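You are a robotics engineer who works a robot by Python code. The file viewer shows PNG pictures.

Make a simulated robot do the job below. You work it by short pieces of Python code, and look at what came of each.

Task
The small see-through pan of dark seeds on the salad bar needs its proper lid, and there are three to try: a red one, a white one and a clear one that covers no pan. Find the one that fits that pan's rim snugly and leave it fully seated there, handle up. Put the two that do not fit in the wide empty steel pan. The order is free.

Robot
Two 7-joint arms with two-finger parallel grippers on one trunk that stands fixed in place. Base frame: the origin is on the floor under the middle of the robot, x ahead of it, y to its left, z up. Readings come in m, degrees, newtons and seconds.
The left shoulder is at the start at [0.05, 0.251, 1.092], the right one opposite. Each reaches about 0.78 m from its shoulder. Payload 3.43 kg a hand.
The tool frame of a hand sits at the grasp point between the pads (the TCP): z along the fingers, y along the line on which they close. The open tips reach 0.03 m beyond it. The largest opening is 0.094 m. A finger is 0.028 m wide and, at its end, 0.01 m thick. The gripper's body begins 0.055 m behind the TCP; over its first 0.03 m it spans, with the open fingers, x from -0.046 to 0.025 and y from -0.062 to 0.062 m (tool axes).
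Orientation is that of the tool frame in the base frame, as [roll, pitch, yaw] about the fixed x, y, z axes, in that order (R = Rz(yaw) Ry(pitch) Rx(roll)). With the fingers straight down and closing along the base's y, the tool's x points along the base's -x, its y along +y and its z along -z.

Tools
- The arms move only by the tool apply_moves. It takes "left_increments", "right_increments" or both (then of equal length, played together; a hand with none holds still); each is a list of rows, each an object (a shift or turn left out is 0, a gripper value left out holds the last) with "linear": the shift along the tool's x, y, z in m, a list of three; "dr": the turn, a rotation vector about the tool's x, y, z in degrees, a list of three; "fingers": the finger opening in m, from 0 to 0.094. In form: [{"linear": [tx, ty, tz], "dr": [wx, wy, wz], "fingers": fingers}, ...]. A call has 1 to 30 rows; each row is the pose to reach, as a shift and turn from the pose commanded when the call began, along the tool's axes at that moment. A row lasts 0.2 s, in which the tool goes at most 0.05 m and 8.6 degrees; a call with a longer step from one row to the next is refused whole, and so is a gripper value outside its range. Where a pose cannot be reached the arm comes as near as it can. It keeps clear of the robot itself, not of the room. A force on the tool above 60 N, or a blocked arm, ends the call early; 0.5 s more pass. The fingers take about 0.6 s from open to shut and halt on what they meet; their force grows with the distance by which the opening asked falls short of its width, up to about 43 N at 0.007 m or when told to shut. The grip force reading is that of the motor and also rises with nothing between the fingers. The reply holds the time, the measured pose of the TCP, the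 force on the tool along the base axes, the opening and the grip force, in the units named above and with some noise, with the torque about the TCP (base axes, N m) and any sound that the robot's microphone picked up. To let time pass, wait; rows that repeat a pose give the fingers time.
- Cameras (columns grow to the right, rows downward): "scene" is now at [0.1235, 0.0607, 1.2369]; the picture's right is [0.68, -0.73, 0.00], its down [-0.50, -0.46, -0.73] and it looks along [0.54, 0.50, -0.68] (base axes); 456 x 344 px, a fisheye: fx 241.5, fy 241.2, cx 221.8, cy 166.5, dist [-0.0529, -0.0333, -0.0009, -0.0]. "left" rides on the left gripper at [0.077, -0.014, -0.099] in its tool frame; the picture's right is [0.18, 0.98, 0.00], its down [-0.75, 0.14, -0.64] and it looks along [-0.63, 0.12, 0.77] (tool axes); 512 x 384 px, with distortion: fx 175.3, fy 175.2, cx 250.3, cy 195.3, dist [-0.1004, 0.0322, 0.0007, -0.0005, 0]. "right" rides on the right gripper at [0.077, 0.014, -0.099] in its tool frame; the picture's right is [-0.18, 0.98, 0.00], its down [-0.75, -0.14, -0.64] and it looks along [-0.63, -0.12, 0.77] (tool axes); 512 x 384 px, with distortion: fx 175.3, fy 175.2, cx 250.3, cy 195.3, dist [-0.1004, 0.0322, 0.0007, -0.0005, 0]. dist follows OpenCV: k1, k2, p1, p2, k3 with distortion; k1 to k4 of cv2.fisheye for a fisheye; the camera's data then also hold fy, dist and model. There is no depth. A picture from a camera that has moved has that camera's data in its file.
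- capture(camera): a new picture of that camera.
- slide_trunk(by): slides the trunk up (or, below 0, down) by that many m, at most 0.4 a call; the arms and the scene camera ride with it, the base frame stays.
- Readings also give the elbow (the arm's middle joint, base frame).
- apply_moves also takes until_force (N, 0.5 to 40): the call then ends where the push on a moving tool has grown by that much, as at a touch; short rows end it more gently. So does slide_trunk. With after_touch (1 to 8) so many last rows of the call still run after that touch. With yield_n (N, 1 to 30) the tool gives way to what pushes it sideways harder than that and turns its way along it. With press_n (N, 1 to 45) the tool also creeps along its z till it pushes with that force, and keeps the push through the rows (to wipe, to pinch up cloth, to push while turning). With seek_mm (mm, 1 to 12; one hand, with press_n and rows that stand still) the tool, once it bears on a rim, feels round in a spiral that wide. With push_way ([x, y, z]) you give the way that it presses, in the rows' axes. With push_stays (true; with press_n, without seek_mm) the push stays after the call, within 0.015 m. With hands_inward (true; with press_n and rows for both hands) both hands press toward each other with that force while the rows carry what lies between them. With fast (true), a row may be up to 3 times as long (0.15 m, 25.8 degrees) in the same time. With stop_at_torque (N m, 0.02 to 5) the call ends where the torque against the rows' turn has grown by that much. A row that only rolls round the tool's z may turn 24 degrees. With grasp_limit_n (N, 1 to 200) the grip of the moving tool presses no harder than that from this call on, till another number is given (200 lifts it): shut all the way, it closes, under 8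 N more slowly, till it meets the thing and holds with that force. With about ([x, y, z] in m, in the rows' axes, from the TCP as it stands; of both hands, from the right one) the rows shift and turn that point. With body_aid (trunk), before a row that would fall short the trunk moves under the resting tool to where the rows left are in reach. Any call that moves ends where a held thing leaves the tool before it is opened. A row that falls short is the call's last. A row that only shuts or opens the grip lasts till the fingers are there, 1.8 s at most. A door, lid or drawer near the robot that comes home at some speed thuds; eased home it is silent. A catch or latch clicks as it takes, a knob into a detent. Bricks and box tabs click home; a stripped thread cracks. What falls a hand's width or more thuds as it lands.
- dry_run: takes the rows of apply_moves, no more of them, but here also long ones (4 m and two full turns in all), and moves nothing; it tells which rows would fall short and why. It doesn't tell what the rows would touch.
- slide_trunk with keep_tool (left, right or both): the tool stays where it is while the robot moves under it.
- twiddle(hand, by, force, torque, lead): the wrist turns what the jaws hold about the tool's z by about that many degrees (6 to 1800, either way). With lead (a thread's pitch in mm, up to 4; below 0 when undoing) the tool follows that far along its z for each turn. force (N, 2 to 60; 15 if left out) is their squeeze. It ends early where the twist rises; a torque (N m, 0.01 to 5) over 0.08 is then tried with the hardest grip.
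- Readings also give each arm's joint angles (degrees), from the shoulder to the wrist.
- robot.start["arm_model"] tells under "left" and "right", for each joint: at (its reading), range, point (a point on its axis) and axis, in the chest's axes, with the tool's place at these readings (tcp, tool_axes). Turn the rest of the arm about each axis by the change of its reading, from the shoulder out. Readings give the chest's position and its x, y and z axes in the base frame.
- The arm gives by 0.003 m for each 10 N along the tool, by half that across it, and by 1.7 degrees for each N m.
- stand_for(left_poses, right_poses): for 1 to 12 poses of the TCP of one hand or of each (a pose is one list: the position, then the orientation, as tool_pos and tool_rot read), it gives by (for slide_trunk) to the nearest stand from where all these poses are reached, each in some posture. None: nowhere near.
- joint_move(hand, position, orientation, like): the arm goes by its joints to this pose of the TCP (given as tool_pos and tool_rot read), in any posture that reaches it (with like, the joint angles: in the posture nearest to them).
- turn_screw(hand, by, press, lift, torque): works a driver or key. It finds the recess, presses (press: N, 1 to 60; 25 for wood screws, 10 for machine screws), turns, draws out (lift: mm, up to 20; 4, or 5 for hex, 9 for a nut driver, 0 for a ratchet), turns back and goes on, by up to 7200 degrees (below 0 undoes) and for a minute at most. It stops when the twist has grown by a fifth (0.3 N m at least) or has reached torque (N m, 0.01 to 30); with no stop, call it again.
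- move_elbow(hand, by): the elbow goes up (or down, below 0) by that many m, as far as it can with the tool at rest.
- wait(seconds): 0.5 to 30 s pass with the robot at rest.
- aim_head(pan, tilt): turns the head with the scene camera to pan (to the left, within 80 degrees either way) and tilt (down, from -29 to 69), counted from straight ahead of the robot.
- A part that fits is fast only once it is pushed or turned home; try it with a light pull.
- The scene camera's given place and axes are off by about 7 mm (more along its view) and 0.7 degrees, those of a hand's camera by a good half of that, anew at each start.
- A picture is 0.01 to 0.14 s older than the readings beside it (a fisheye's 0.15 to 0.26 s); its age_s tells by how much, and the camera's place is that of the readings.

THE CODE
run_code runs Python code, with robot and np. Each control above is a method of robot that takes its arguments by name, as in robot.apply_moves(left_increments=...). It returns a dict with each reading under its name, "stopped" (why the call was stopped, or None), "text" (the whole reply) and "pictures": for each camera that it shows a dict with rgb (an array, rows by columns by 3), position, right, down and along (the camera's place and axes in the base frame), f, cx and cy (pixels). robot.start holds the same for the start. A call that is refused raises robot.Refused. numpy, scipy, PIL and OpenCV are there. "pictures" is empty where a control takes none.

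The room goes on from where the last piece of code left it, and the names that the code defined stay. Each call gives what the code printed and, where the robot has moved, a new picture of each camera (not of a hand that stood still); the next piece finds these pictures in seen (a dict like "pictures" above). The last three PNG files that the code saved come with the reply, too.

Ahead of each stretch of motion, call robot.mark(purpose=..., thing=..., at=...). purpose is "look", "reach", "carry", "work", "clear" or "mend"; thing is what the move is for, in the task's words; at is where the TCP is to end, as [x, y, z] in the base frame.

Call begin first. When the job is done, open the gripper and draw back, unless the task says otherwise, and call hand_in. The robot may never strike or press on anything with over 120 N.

Request:
begin()

```text
The code runs in /workdir/runs/start0.
t: 0.0
left_tool_pos: [0.3228, 0.3417, 1.1624]
left_tool_rot: [-180.0, 0.0, -179.9]
left_force: [0.0, 0.7, 0.1]
left_moment: [0.02, 0.02, 0.01]
left_grip_width: 0.0938
left_grasp_force: 0.1
left_joint angles: [-2.9, 128.6, 31.2, 105.4, 135.1, -100.6, 31.9]
left_elbow: [0.0758, 0.4765, 1.2853]
right_tool_pos: [0.4008, 0.0418, 1.1203]
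right_tool_rot: [-179.9, -0.1, -179.9]
right_force: [0.8, 0.2, 0.1]
right_moment: [0.01, 0.0, -0.02]
right_grip_width: 0.0942
right_grasp_force: 0.0
right_joint angles: [114.3, -2.4, -78.9, 68.6, -70.1, 107.3, -103.5]
right_elbow: [0.3181, -0.2192, 1.2187]
trunk travel left (down, up): [-0.308, 0.124]
chest position: [-0.0004, 0.0007, 1.0934]
chest axes: [[1.0, 0.0004, 0.0], [-0.0004, 1.0, 0.0], [0.0, 0.0, 1.0]]
head pan, tilt: [43.0, 42.9]
at 0 s; pictures: scene, right, left
```

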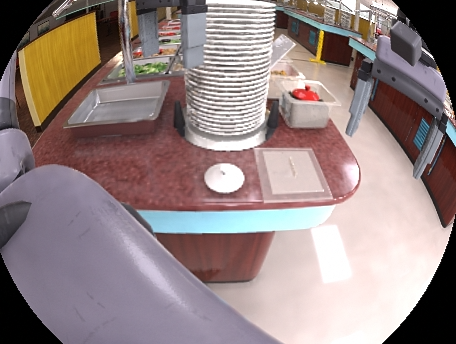

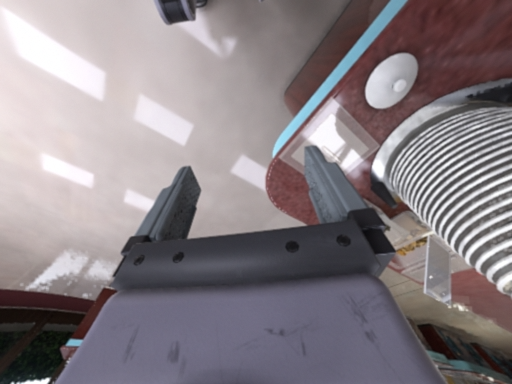

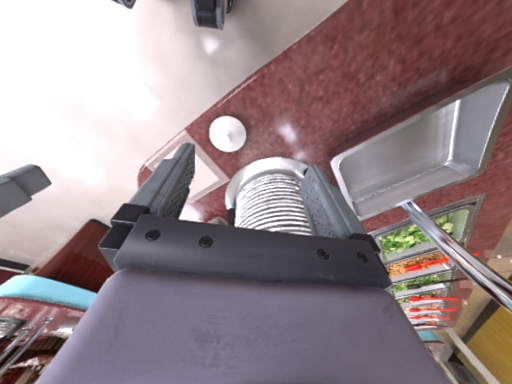

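```python
import cv2, json
from PIL import Image
S=robot.start
print(S.keys())
print(S['arm_model'])
for k,p in S['pictures'].items():
    print(k,{a:b for a,b in p.items() if a!='rgb'})
    Image.fromarray(p['rgb']).resize((p['rgb'].shape[1]*3,p['rgb'].shape[0]*3),Image.LANCZOS).save(f'{k}0.png')
```

```text
dict_keys(['stopped', 'text', 't', 'left_tool_pos', 'left_tool_rot', 'left_force', 'left_moment', 'left_grip_width', 'left_grasp_force', 'left_joint angles', 'left_elbow', 'right_tool_pos', 'right_tool_rot', 'right_force', 'right_moment', 'right_grip_width', 'right_grasp_force', 'right_joint angles', 'right_elbow', 'trunk travel left (down, up)', 'chest position', 'chest axes', 'head pan, tilt', 'pictures', 'arm_model'])
{'left': {'at': [-2.92, 128.57, 31.24, 105.36, 135.09, -100.56, 31.92], 'range': [[-66.0, 170.0], [-23.0, 147.0], [-147.0, 147.0], [2.0, 144.0], [-164.0, 164.0], [-115.0, 115.0], [-172.0, 172.0]], 'point': [[0.05, 0.1867, 0.0], [0.05, 0.2511, 0.0], [0.0528, 0.3209, 0.0556], [0.0769, 0.4773, 0.1925], [0.1591, 0.4429, 0.2234], [0.3226, 0.3413, 0.2593], [0.3226, 0.3413, 0.2043]], 'axis': [[0.0, -1.0, 0.0], [0.9987, 0.0, -0.0509], [-0.0317, -0.7818, -0.6227], [0.484, 0.5331, -0.694], [-0.8349, 0.5189, -0.1836], [-0.5279, -0.8493, -0.0001], [-0.0003, 0.0001, 1.0]], 'slides': [False, False, False, False, False, False, False], 'tcp': [0.3227, 0.3412, 0.0693], 'tool_axes': [[-1.0, -0.0009, -0.0003], [-0.0009, 1.0, -0.0001], [0.0003, -0.0001, -1.0]]}, 'right': {'at': [114.33, -2.42, -78.94, 68.6, -70.1, 107.25, -103.52], 'range': [[-66.0, 170.0], [-23.0, 147.0], [-147.0, 147.0], [2.0, 144.0], [-164.0, 164.0], [-115.0, 115.0], [-172.0, 172.0]], 'point': [[0.05, -0.1867, 0.0], [0.05, -0.2511, 0.0], [0.1313, -0.2474, 0.0367], [0.3186, -0.219, 0.1257], [0.357,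 -0.1398, 0.1595], [0.4008, 0.042, 0.2177], [0.4008, 0.042, 0.1627]], 'axis': [[0.0, -1.0, 0.0], [0.412, 0.0, -0.9112], [0.9104, 0.0422, 0.4116], [-0.397, -0.1916, 0.8976], [0.2235, 0.9283, 0.2971], [-0.9722, 0.2343, -0.0007], [0.0008, 0.0003, -1.0]], 'slides': [False, False, False, False, False, False, False], 'tcp': [0.4009, 0.0421, 0.0277], 'tool_axes': [[-1.0, 0.0005, -0.0008], [0.0005, 1.0, 0.0003], [0.0008, 0.0003, -1.0]]}}
scene {'position': array([0.1235, 0.0607, 1.2369]), 'right': array([ 0.682 , -0.7313,  0.    ]), 'down': array([-0.4976, -0.4641, -0.7328]), 'along': array([ 0.5359,  0.4998, -0.6804]), 'f': 241.5, 'cx': 221.8, 'cy': 166.5, 'fy': 241.2, 'dist': array([-0.0529, -0.0333, -0.0009, -0.    ]), 'model': 'fisheye', 'age_s': 0.202}
right {'position': array([0.3243, 0.0559, 1.2194]), 'right': array([0.1841, 0.9829, 0.0026]), 'down': array([ 0.7529, -0.1428,  0.6424]), 'along': array([ 0.6318, -0.1163, -0.7664]), 'f': 175.3, 'cx': 250.3, 'cy': 195.3, 'fy': 175.2, 'dist': array([-0.1004,  0.0322,  0.0007, -0.0005,  0.    ]), 'model': 'radial', 'age_s': 0.13}
left {'position': array([0.2455, 0.3258, 1.2606]), 'right': array([-1.863e-01,  9.825e-01,  2.000e-04]), 'down': array([0.7542, 0.1428, 0.6409]), 'along': array([ 0.6296,  0.1196, -0.7676]), 'f': 175.3, 'cx': 250.3, 'cy': 195.3, 'fy': 175.2, 'dist': array([-0.1004,  0.0322,  0.0007, -0.0005,  0.    ]), 'model': 'radial', 'age_s': 0.115}
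at 0 s; pictures: scene0.png, right0.png, left0.png
```

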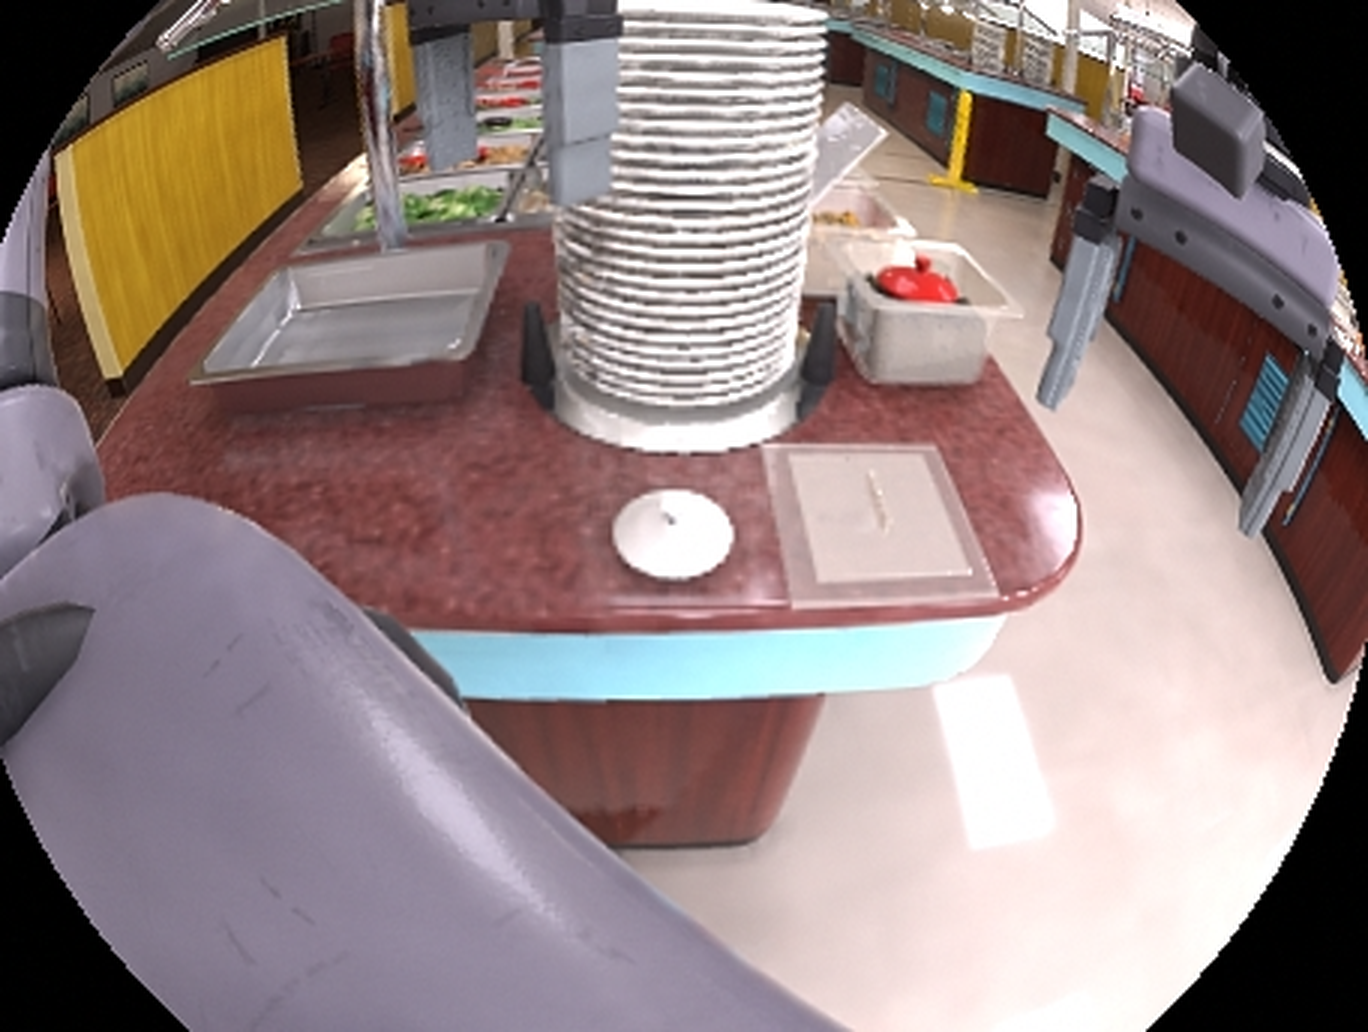

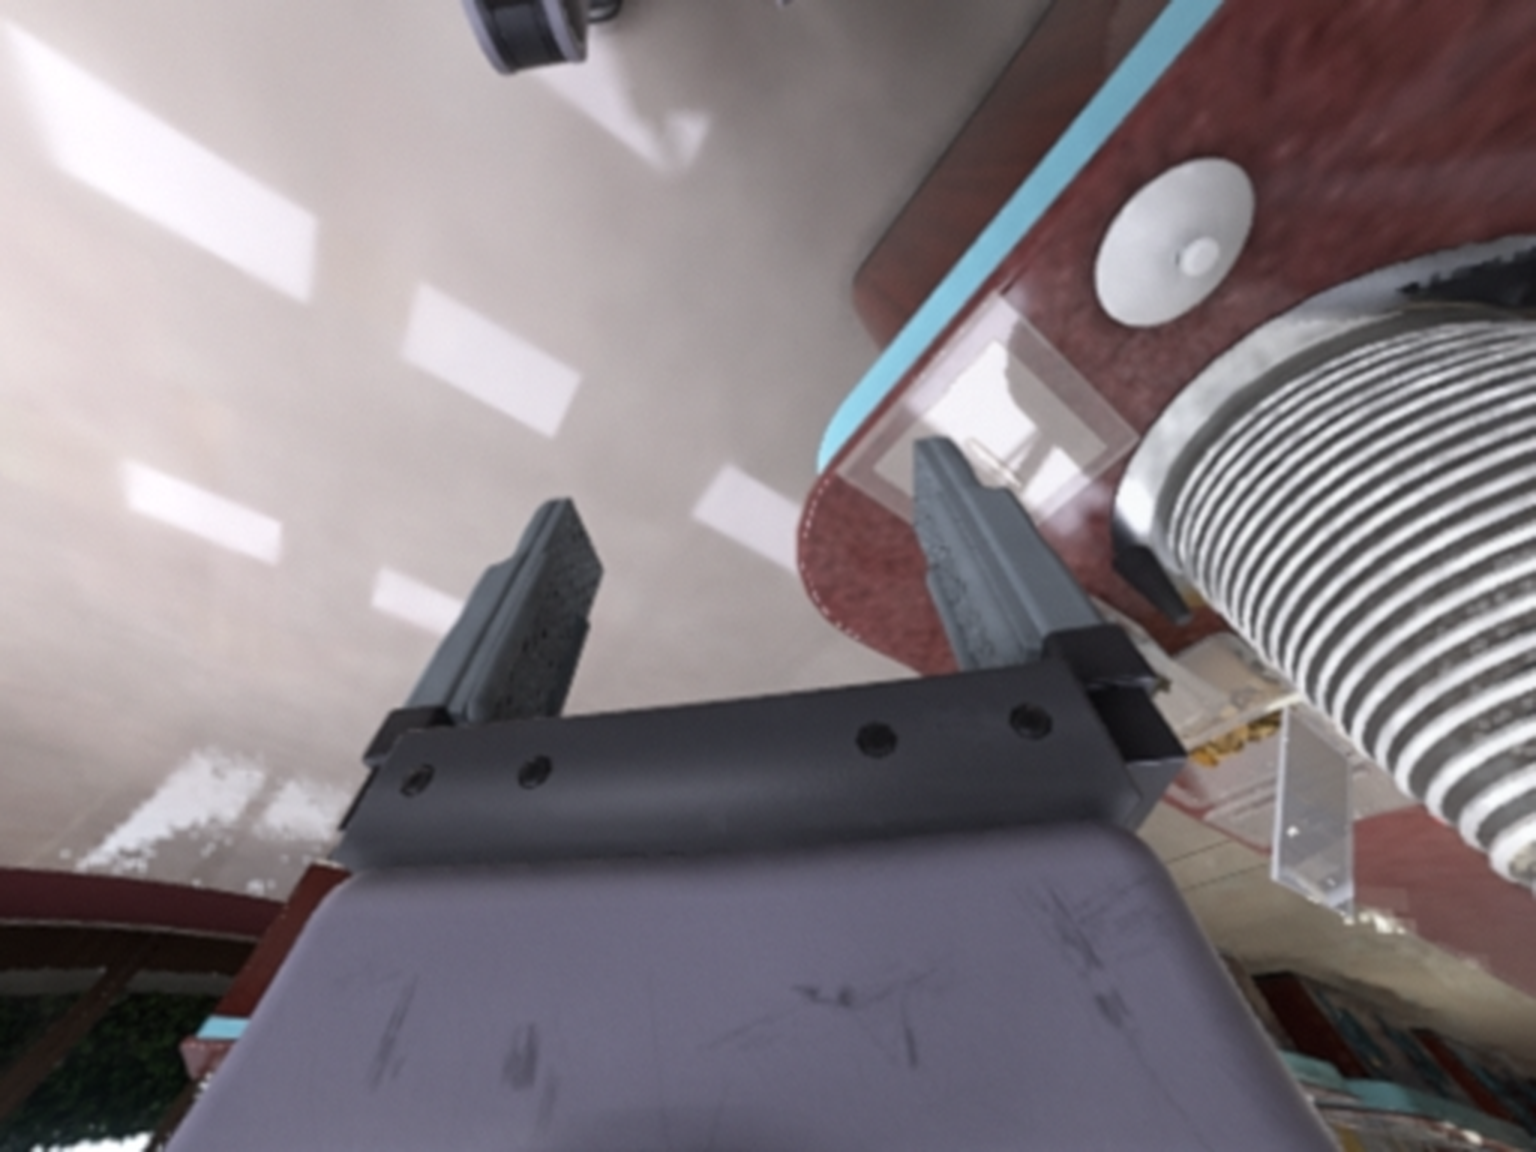

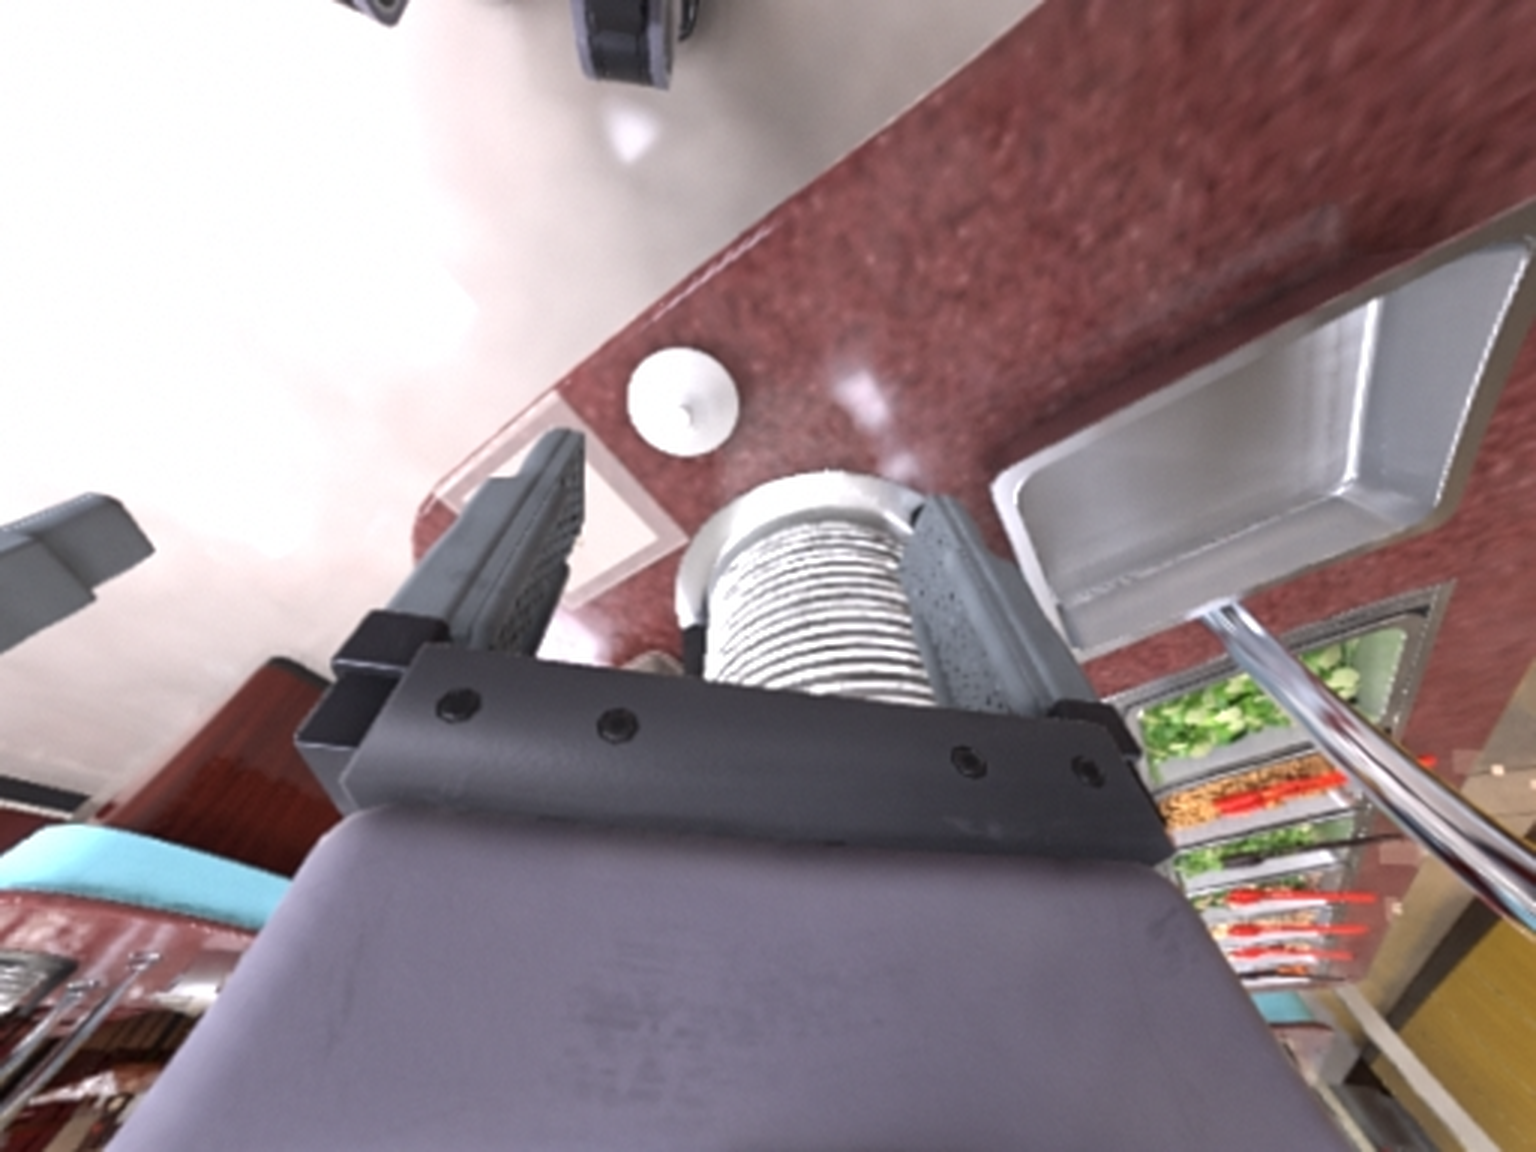

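```python
from scipy.spatial.transform import Rotation as Rot, Slerp
def camR(p): return np.stack([p['right'],p['down'],p['along']],1)
def Kof(p): return np.array([[p['f'],0,p['cx']],[0,p.get('fy',p['f']),p['cy']],[0,0,1.]])
def ray(p,u,v):
    pt=np.array([[[u,v]]],float)
    if p['model']=='fisheye': n=cv2.fisheye.undistortPoints(pt,Kof(p),np.array(p['dist'],float))[0,0]
    else: n=cv2.undistortPointsIter(pt,Kof(p),np.array(p['dist'],float),None,None,(3,100,1e-9))[0,0]
    d=camR(p)@np.array([n[0],n[1],1]); return np.array(p['position']),d/np.linalg.norm(d)
def proj(p,X):
    X=np.atleast_2d(X).astype(float); c=(X-p['position'])@camR(p)
    if p['model']=='fisheye':
        r=np.hypot(c[:,0],c[:,1]); th=np.arctan2(r,c[:,2]); k=p['dist']
        td=th*(1+k[0]*th**2+k[1]*th**4+k[2]*th**6+k[3]*th**8)
        x=c[:,0]/np.maximum(r,1e-12)*td; y=c[:,1]/np.maximum(r,1e-12)*td
    else:
        a=c[:,0]/c[:,2]; b=c[:,1]/c[:,2]; r2=a*a+b*b; k1,k2,p1,p2,k3=p['dist']
        f=1+k1*r2+k2*r2**2+k3*r2**3
        x=a*f+2*p1*a*b+p2*(r2+2*a*a); y=b*f+p1*(r2+2*b*b)+2*p2*a*b
        x=np.where(c[:,2]>0,x,-99)
    return np.stack([x*p['f']+p['cx'],y*p.get('fy',p['f'])+p['cy']],1)
def tri(obs):
    A=np.zeros((3,3));b=np.zeros(3);rs=[]
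    for p,u,v in obs:
        o,d=ray(p,u,v);M=np.eye(3)-np.outer(d,d);A+=M;b+=M@o;rs.append((o,M))
    X=np.linalg.solve(A,b); return X.round(4),[round(np.linalg.norm(M@(X-o)),4) for o,M in rs]
def onz(p,u,v,z):
    o,d=ray(p,u,v); return (o+d*(z-o[2])/d[2]).round(4)
def cap(c,n=6):
    ps=[robot.capture(camera=c)['pictures'][c] for i in range(n)]
    p=dict(ps[-1]); p['rgb']=np.mean([q['rgb'] for q in ps],0).round().astype(np.uint8); return p
def crop(p,u0,v0,u1,v1,s,name,pts=None,grid=10):
    im=cv2.resize(p['rgb'][v0:v1,u0:u1],None,fx=s,fy=s,interpolation=cv2.INTER_CUBIC).copy()
    if grid:
        for u in range((u0//grid+1)*grid,u1,grid):
            x=int((u-u0+.5)*s); cv2.line(im,(x,0),(x,8),(0,255,0),1); cv2.putText(im,str(u),(x-12,22),0,.4,(0,255,0),1)
        for v in range((v0//grid+1)*grid,v1,grid):
            y=int((v-v0+.5)*s); cv2.line(im,(0,y),(8,y),(0,255,0),1); cv2.putText(im,str(v),(10,y+4),0,.4,(0,255,0),1)
    if pts is not None:
        for u,v in proj(p,pts): cv2.circle(im,(int((u-u0+.5)*s),int((v-v0+.5)*s)),2,(0,0,255),-1)
    Image.fromarray(im).save(name)
s0,l0,r0=cap('scene'),cap('left'),cap('right')
t3=lambda p,u,v:(p,(u+.5)/3-.5,(v+.5)/3-.5)
print('white knob',tri([t3(s0,668,510),t3(r0,1200,256),t3(l0,678,415)]))
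print('clear near-left',tri([t3(s0,793,608),t3(r0,1000,292),t3(l0,556,391)]))
print('clear far-left',tri([t3(s0,762,446),t3(r0,1141,437),t3(l0,689,539)]))
print('clear near-right',tri([t3(s0,1000,597),t3(r0,834,472),t3(l0,433,494)]))
print('clear far-right',tri([t3(s0,938,446),t3(l0,565,611)]))
print('steel near right',tri([t3(s0,470,360),t3(l0,990,478)]))
print('steel far right',tri([t3(s0,510,241),t3(l0,1075,662)]))
print('steel far left',tri([t3(s0,283,258),t3(l0,1445,525)]))
print('open lid tip',tri([t3(s0,888,133),t3(r0,1273,878)]),tri([t3(s0,847,102),t3(r0,1353,915)]))
crop(s0,250,20,360,140,10,'a.png')
crop(s0,195,135,345,215,9,'b.png')
crop(r0,265,40,430,200,7,'c.png')
```

```text
white knob (array([0.3987, 0.3041, 0.8874]), [np.float64(0.0086), np.float64(0.0054), np.float64(0.0042)])
clear near-left (array([0.4106, 0.2031, 0.8523]), [np.float64(0.0049), np.float64(0.0031), np.float64(0.0026)])
clear far-left (array([0.5294, 0.3221, 0.8575]), [np.float64(0.005), np.float64(0.0033), np.float64(0.0018)])
clear near-right (array([0.5231, 0.0864, 0.8523]), [np.float64(0.0051), np.float64(0.0026), np.float64(0.0028)])
clear far-right (array([0.631 , 0.2065, 0.8678]), [np.float64(0.0029), np.float64(0.0029)])
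steel near right (array([0.3848, 0.5282, 0.9265]), [np.float64(0.0023), np.float64(0.0023)])
steel far right (array([0.5429, 0.6895, 0.942 ]), [np.float64(0.0023), np.float64(0.0023)])
steel far left (array([0.3314, 0.8319, 0.9761]), [np.float64(0.0048), np.float64(0.0048)])
open lid tip (array([0.84  , 0.4014, 1.0709]), [np.float64(0.0039), np.float64(0.0039)]) (array([0.9512, 0.5169, 1.0726]), [np.float64(0.0056), np.float64(0.0056)])
at 0 s; pictures: a.png, b.png, c.png
```

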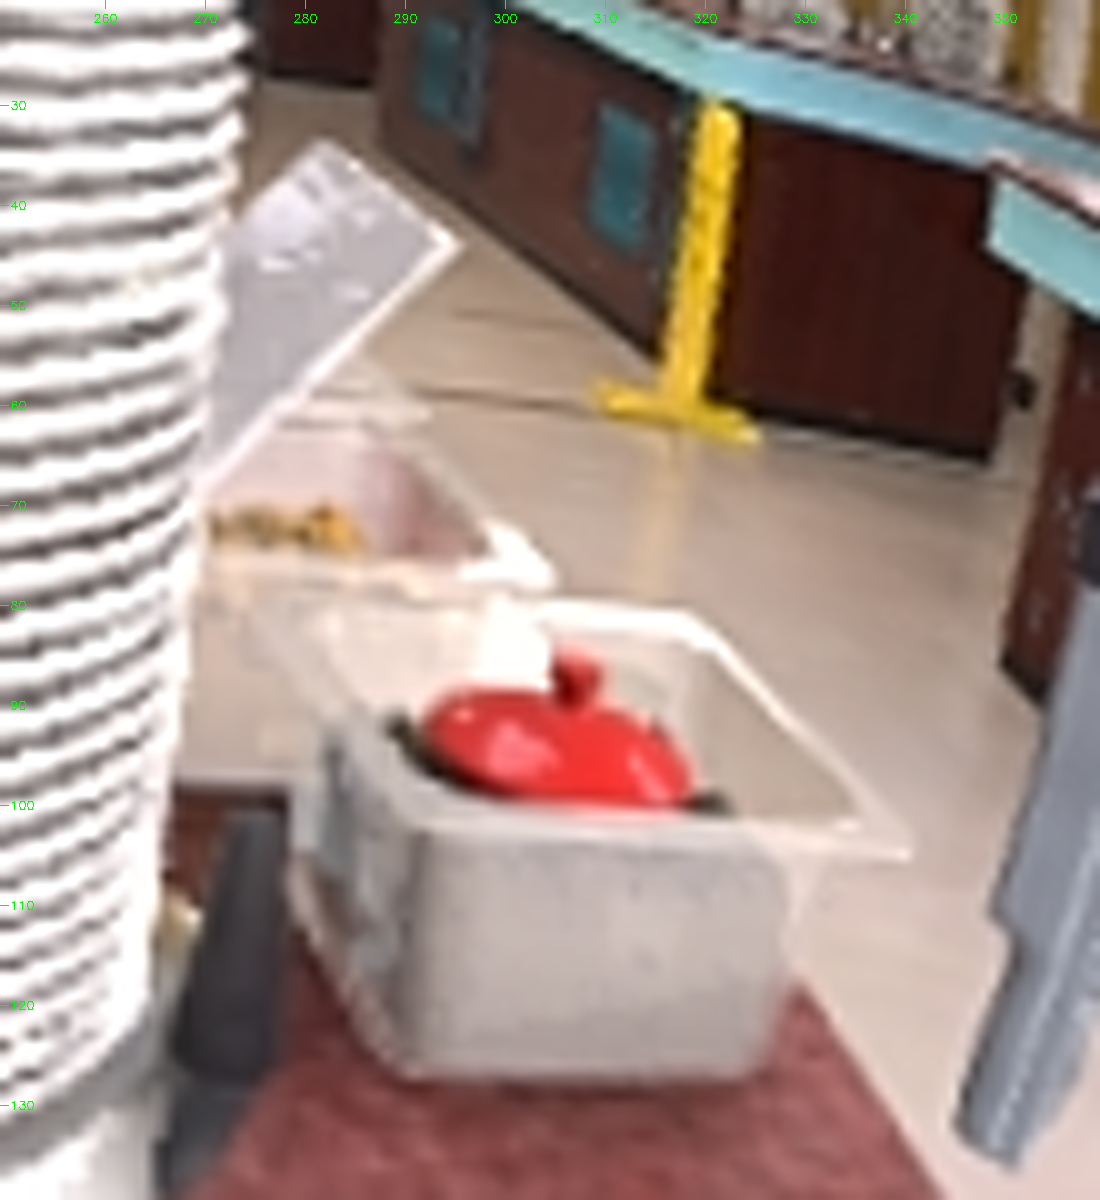

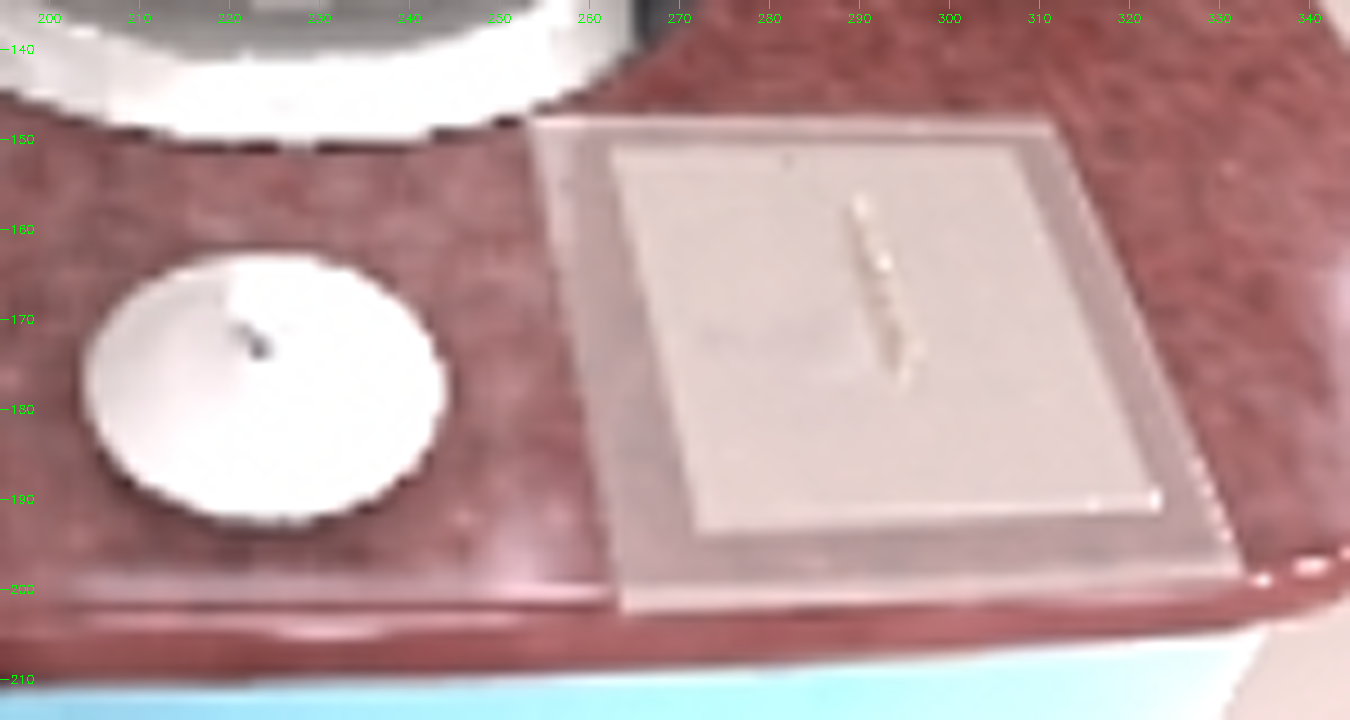

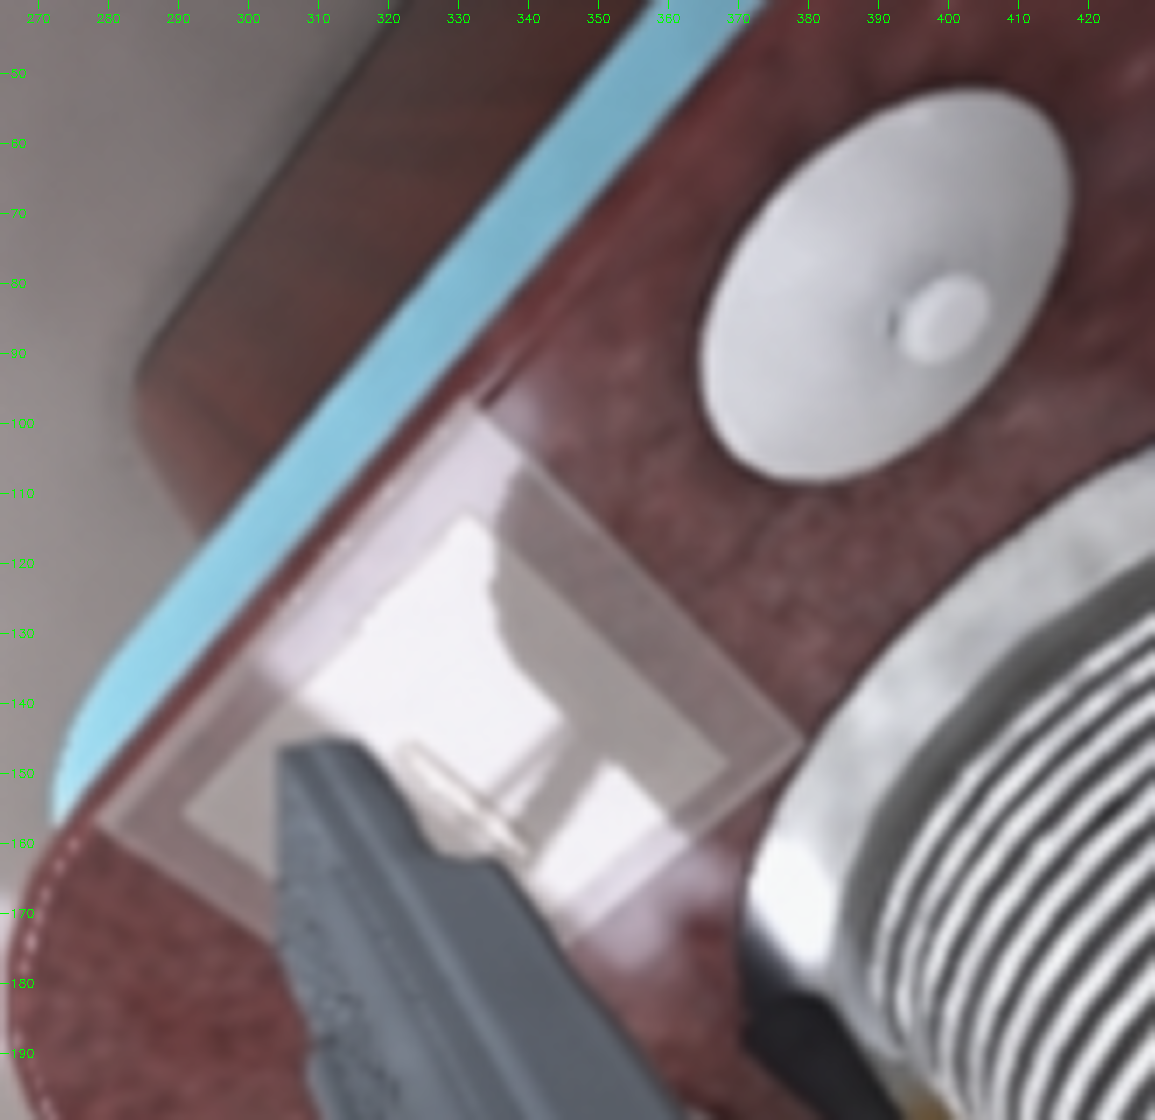

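```python
for z in (0.845,0.855):
  print('pan bottom',onz(s0,290,127.5,z),onz(s0,325,127.5,z),onz(s0,278.5,108,z))
for z in (0.94,0.95,0.96):
  P=[onz(s0,*q,z) for q in [(289,103),(340.5,105),(319.5,80.5),(274,79.5)]]
  print(z,P,[np.linalg.norm(P[i]-P[i-1]).round(3) for i in range(4)],np.mean(P,0))
for z in (0.94,0.95,0.96,.97): print('red',onz(s0,307,87,z))
robot.mark(purpose='look',thing='salad bar with the plate stack and the pan of dark seeds',at=S['right_tool_pos'])
r=robot.aim_head(pan=35,tilt=20)
print(r['text'])
s1=cap('scene')
crop(s1,0,0,456,344,3,'a.png',grid=20)
```

```text
pan bottom [0.7013 0.3159 0.845 ] [0.7936 0.2317 0.845 ] [0.7816 0.4079 0.845 ]
pan bottom [0.6866 0.3094 0.855 ] [0.7765 0.2274 0.855 ] [0.7648 0.399  0.855 ]
0.94 [array([0.6709, 0.3189, 0.94  ]), array([0.8016, 0.2031, 0.94  ]), array([0.9371, 0.3329, 0.94  ]), array([0.7893, 0.4431, 0.94  ])] [np.float64(0.172), np.float64(0.175), np.float64(0.188), np.float64(0.184)] [0.799725 0.3245   0.94    ]
0.95 [array([0.6524, 0.3102, 0.95  ]), array([0.7787, 0.1983, 0.95  ]), array([0.9097, 0.3238, 0.95  ]), array([0.7668, 0.4302, 0.95  ])] [np.float64(0.166), np.float64(0.169), np.float64(0.181), np.float64(0.178)] [0.7769   0.315625 0.95    ]
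0.96 [array([0.634 , 0.3015, 0.96  ]), array([0.7559, 0.1935, 0.96  ]), array([0.8823, 0.3146, 0.96  ]), array([0.7444, 0.4173, 0.96  ])] [np.float64(0.16), np.float64(0.163), np.float64(0.175), np.float64(0.172)] [0.75415  0.306725 0.96    ]
red [0.8291 0.3362 0.94  ]
red [0.8053 0.3269 0.95  ]
red [0.7816 0.3176 0.96  ]
red [0.7578 0.3084 0.97  ]
t: 1.3
left_tool_pos: [0.323, 0.3416, 1.1624]
left_tool_rot: [-180.0, 0.0, -179.9]
left_force: [-0.8, 0.3, -0.2]
left_moment: [0.0, -0.01, 0.02]
left_grip_width: 0.0938
left_grasp_force: 0.1
left_joint angles: [-2.9, 128.6, 31.2, 105.4, 135.1, -100.6, 31.9]
left_elbow: [0.0758, 0.4765, 1.2853]
right_tool_pos: [0.4008, 0.0417, 1.1203]
right_tool_rot: [-179.9, -0.1, -179.9]
right_force: [-0.4, 0.9, 0.1]
right_moment: [0.01, 0.04, 0.03]
right_grip_width: 0.0942
right_grasp_force: 0.2
right_joint angles: [114.3, -2.4, -78.9, 68.6, -70.1, 107.3, -103.5]
right_elbow: [0.3181, -0.2192, 1.2187]
trunk travel left (down, up): [-0.308, 0.124]
chest position: [-0.0004, 0.0007, 1.0933]
chest axes: [[1.0, 0.0, 0.0], [0.0, 1.0, 0.0], [0.0, 0.0, 1.0]]
head pan, tilt: [35.0, 20.1]
at 1 s; pictures: scene, a.png
```

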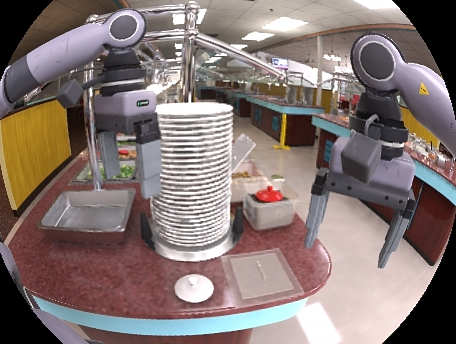

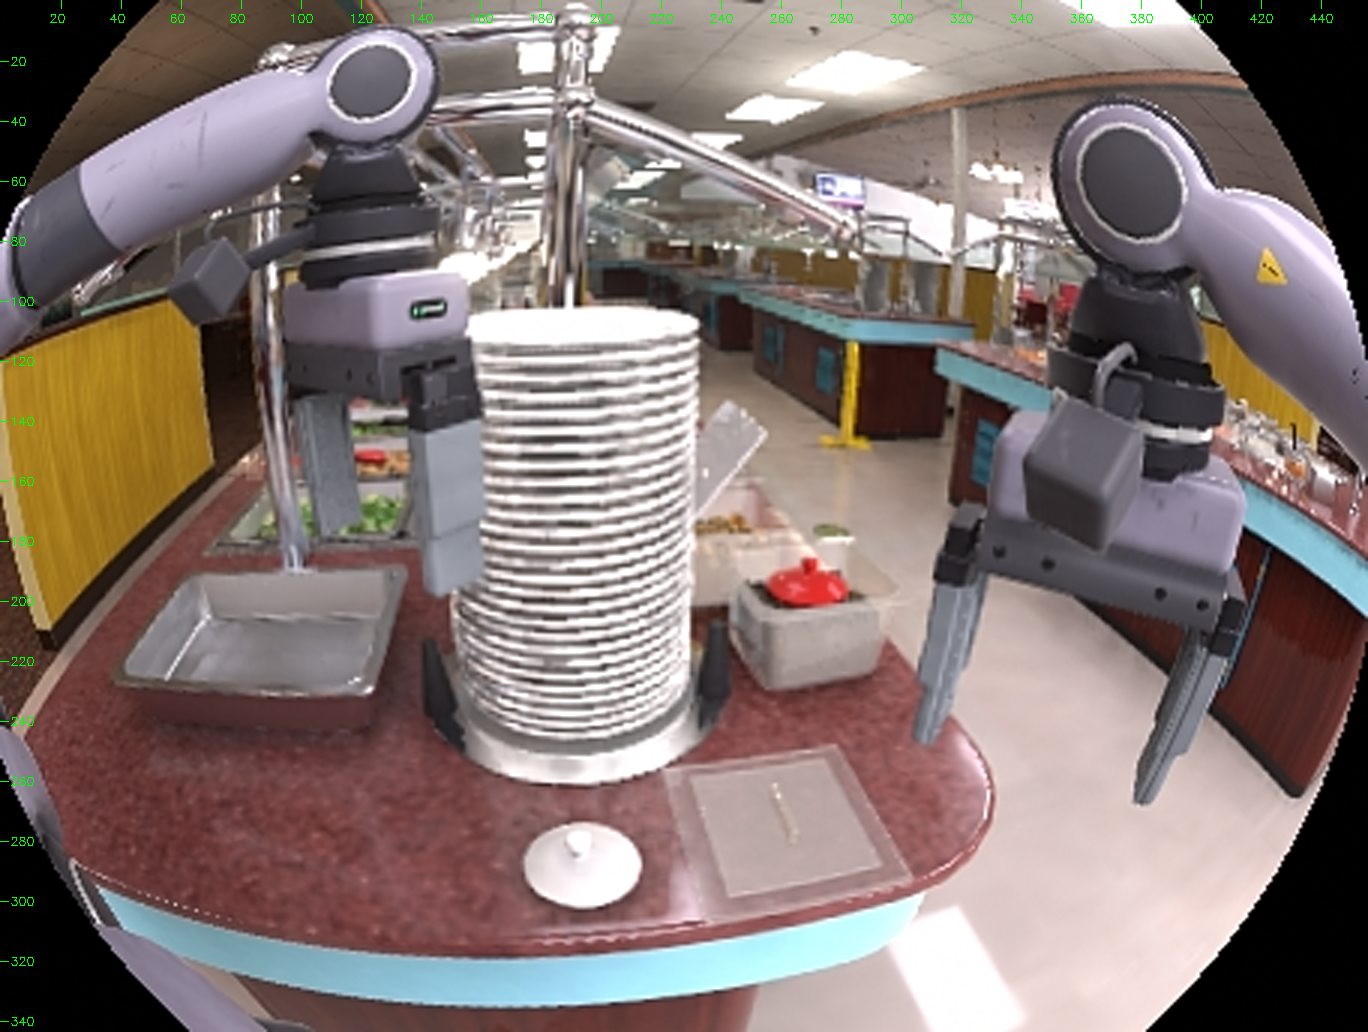

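```python
print({a:b for a,b in s1.items() if a!='rgb'})
A_=np.array([1,1,0])/2**.5; B_=np.array([-1,1,0])/2**.5
ab=lambda X:np.array([np.dot(X,A_),np.dot(X,B_),X[2]]).round(4)
xy=lambda a,b,z:a*A_+b*B_+np.array([0,0,z])
def circ(P):
    P=np.array(P)[:,:2]; M=np.c_[2*P,np.ones(len(P))]; s=np.linalg.lstsq(M,(P**2).sum(1),rcond=None)[0]; return s[:2],np.sqrt(s[2]+s[0]**2+s[1]**2)
print('ring L',circ([onz(*t3(l0,*q),0.85) for q in [(677,600),(690,542),(740,495),(825,471),(900,486)]]))
print('ring R',circ([onz(*t3(r0,*q),0.85) for q in [(1114,510),(1141,440),(1230,350),(1350,282),(1500,240)]]))
print('ring S',circ([onz(*t3(s1,*q),0.85) for q in [(465,752),(520,778),(590,785),(660,771),(700,740)]]))
for z in (1.17,1.19,1.2,1.21):
    print(z,[onz(*t3(s1,*q),z) for q in [(698,325),(580,345),(580,308)]])
# post: plane intersect
for p,q in [(s1,(292,560)),(s1,(268,300)),(l0,(1220,612)),(l0,(1500,880)),(s1,(572,290)),(s1,(575,100)),(s1,(855,238)),(s1,(85,298))]:
    o,d=ray(*t3(p,*q)); print(q,[ab(o+d*(a-o@A_)/(d@A_)) for a in (0.85,0.9,0.95)])
def top(p,z,name):
    a=np.linspace(1.1,0.3,1000); b=np.linspace(0.55,-0.5,1312)
    aa,bb=np.meshgrid(a,b,indexing='ij'); X=aa.reshape(-1,1)*A_+bb.reshape(-1,1)*B_+[0,0,z]
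    uv=proj(p,X).astype(np.float32).reshape(1000,1312,2); im=cv2.remap(p['rgb'],uv[...,0],uv[...,1],cv2.INTER_CUBIC)
    for x in np.arange(.3,1.11,.1):
        y=int((1.1-x)*1250); cv2.line(im,(0,y),(1311,y),(0,255,0),1); cv2.putText(im,'%.1f'%x,(2,y-2),0,.5,(0,255,0),1)
    for x in np.arange(-.5,.55,.1):
        y=int((.55-x)*1250); cv2.line(im,(y,0),(y,999),(0,255,0),1); cv2.putText(im,'%.1f'%x,(y+2,14),0,.5,(0,255,0),1)
    Image.fromarray(im).save(name)
top(l0,0.915,'a.png'); top(s1,0.915,'b.png'); crop(s1,220,120,320,240,10,'c.png')
print(tri([(s0,307,87),t3(s1,810,565)]))
```

```text
{'position': array([0.141 , 0.0579, 1.2752]), 'right': array([ 0.5736, -0.8191,  0.    ]), 'down': array([-0.2809, -0.1967, -0.9394]), 'along': array([ 0.7695,  0.5388, -0.3429]), 'f': 241.5, 'cx': 221.8, 'cy': 166.5, 'fy': 241.2, 'dist': array([-0.0529, -0.0333, -0.0009, -0.    ]), 'model': 'fisheye', 'age_s': 0.205}
ring L (array([0.585802  , 0.46091939]), np.float64(0.14713518133827788))
ring R (array([0.59108045, 0.46853271]), np.float64(0.15067800115515784))
ring S (array([0.57822804, 0.46982516]), np.float64(0.1392459482223662))
1.17 [array([0.9718, 0.5872, 1.17  ]), array([0.7293, 0.585 , 1.17  ]), array([1.1089, 0.9234, 1.17  ])]
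1.19 [array([0.8139, 0.4866, 1.19  ]), array([0.6174, 0.4848, 1.19  ]), array([0.9249, 0.7589, 1.19  ])]
1.2 [array([0.7349, 0.4363, 1.2   ]), array([0.5615, 0.4347, 1.2   ]), array([0.8329, 0.6766, 1.2   ])]
1.21 [array([0.6559, 0.386 , 1.21  ]), array([0.5056, 0.3846, 1.21  ]), array([0.7409, 0.5943, 1.21  ])]
(292, 560) [array([0.85  , 0.2377, 0.9687]), array([0.9   , 0.2586, 0.9471]), array([0.95  , 0.2795, 0.9254])]
(268, 300) [array([0.85  , 0.2261, 1.2548]), array([0.9   , 0.2462, 1.2534]), array([0.95  , 0.2663, 1.252 ])]
(1220, 612) [array([0.85  , 0.2214, 0.9621]), array([0.9   , 0.2398, 0.9286]), array([0.95  , 0.2583, 0.8952])]
(1500, 880) [array([0.85  , 0.216 , 1.1596]), array([0.9   , 0.2339, 1.1483]), array([0.95  , 0.2517, 1.137 ])]
(572, 290) [array([ 0.85  , -0.0908,  1.2359]), array([ 0.9   , -0.0931,  1.2331]), array([ 0.95  , -0.0953,  1.2304])]
(575, 100) [array([ 0.85  , -0.0939,  1.4318]), array([ 0.9   , -0.0963,  1.4428]), array([ 0.95  , -0.0988,  1.4539])]
(855, 238) [array([ 0.85  , -0.3859,  1.2947]), array([ 0.9   , -0.4089,  1.296 ]), array([ 0.95  , -0.432 ,  1.2974])]
(85, 298) [array([0.85  , 0.5015, 1.3063]), array([0.9   , 0.541 , 1.3085]), array([0.95  , 0.5805, 1.3107])]
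(array([0.7243, 0.2972, 0.9844]), [np.float64(0.0019), np.float64(0.0019)])
at 1 s; pictures: a.png, b.png, c.png
```

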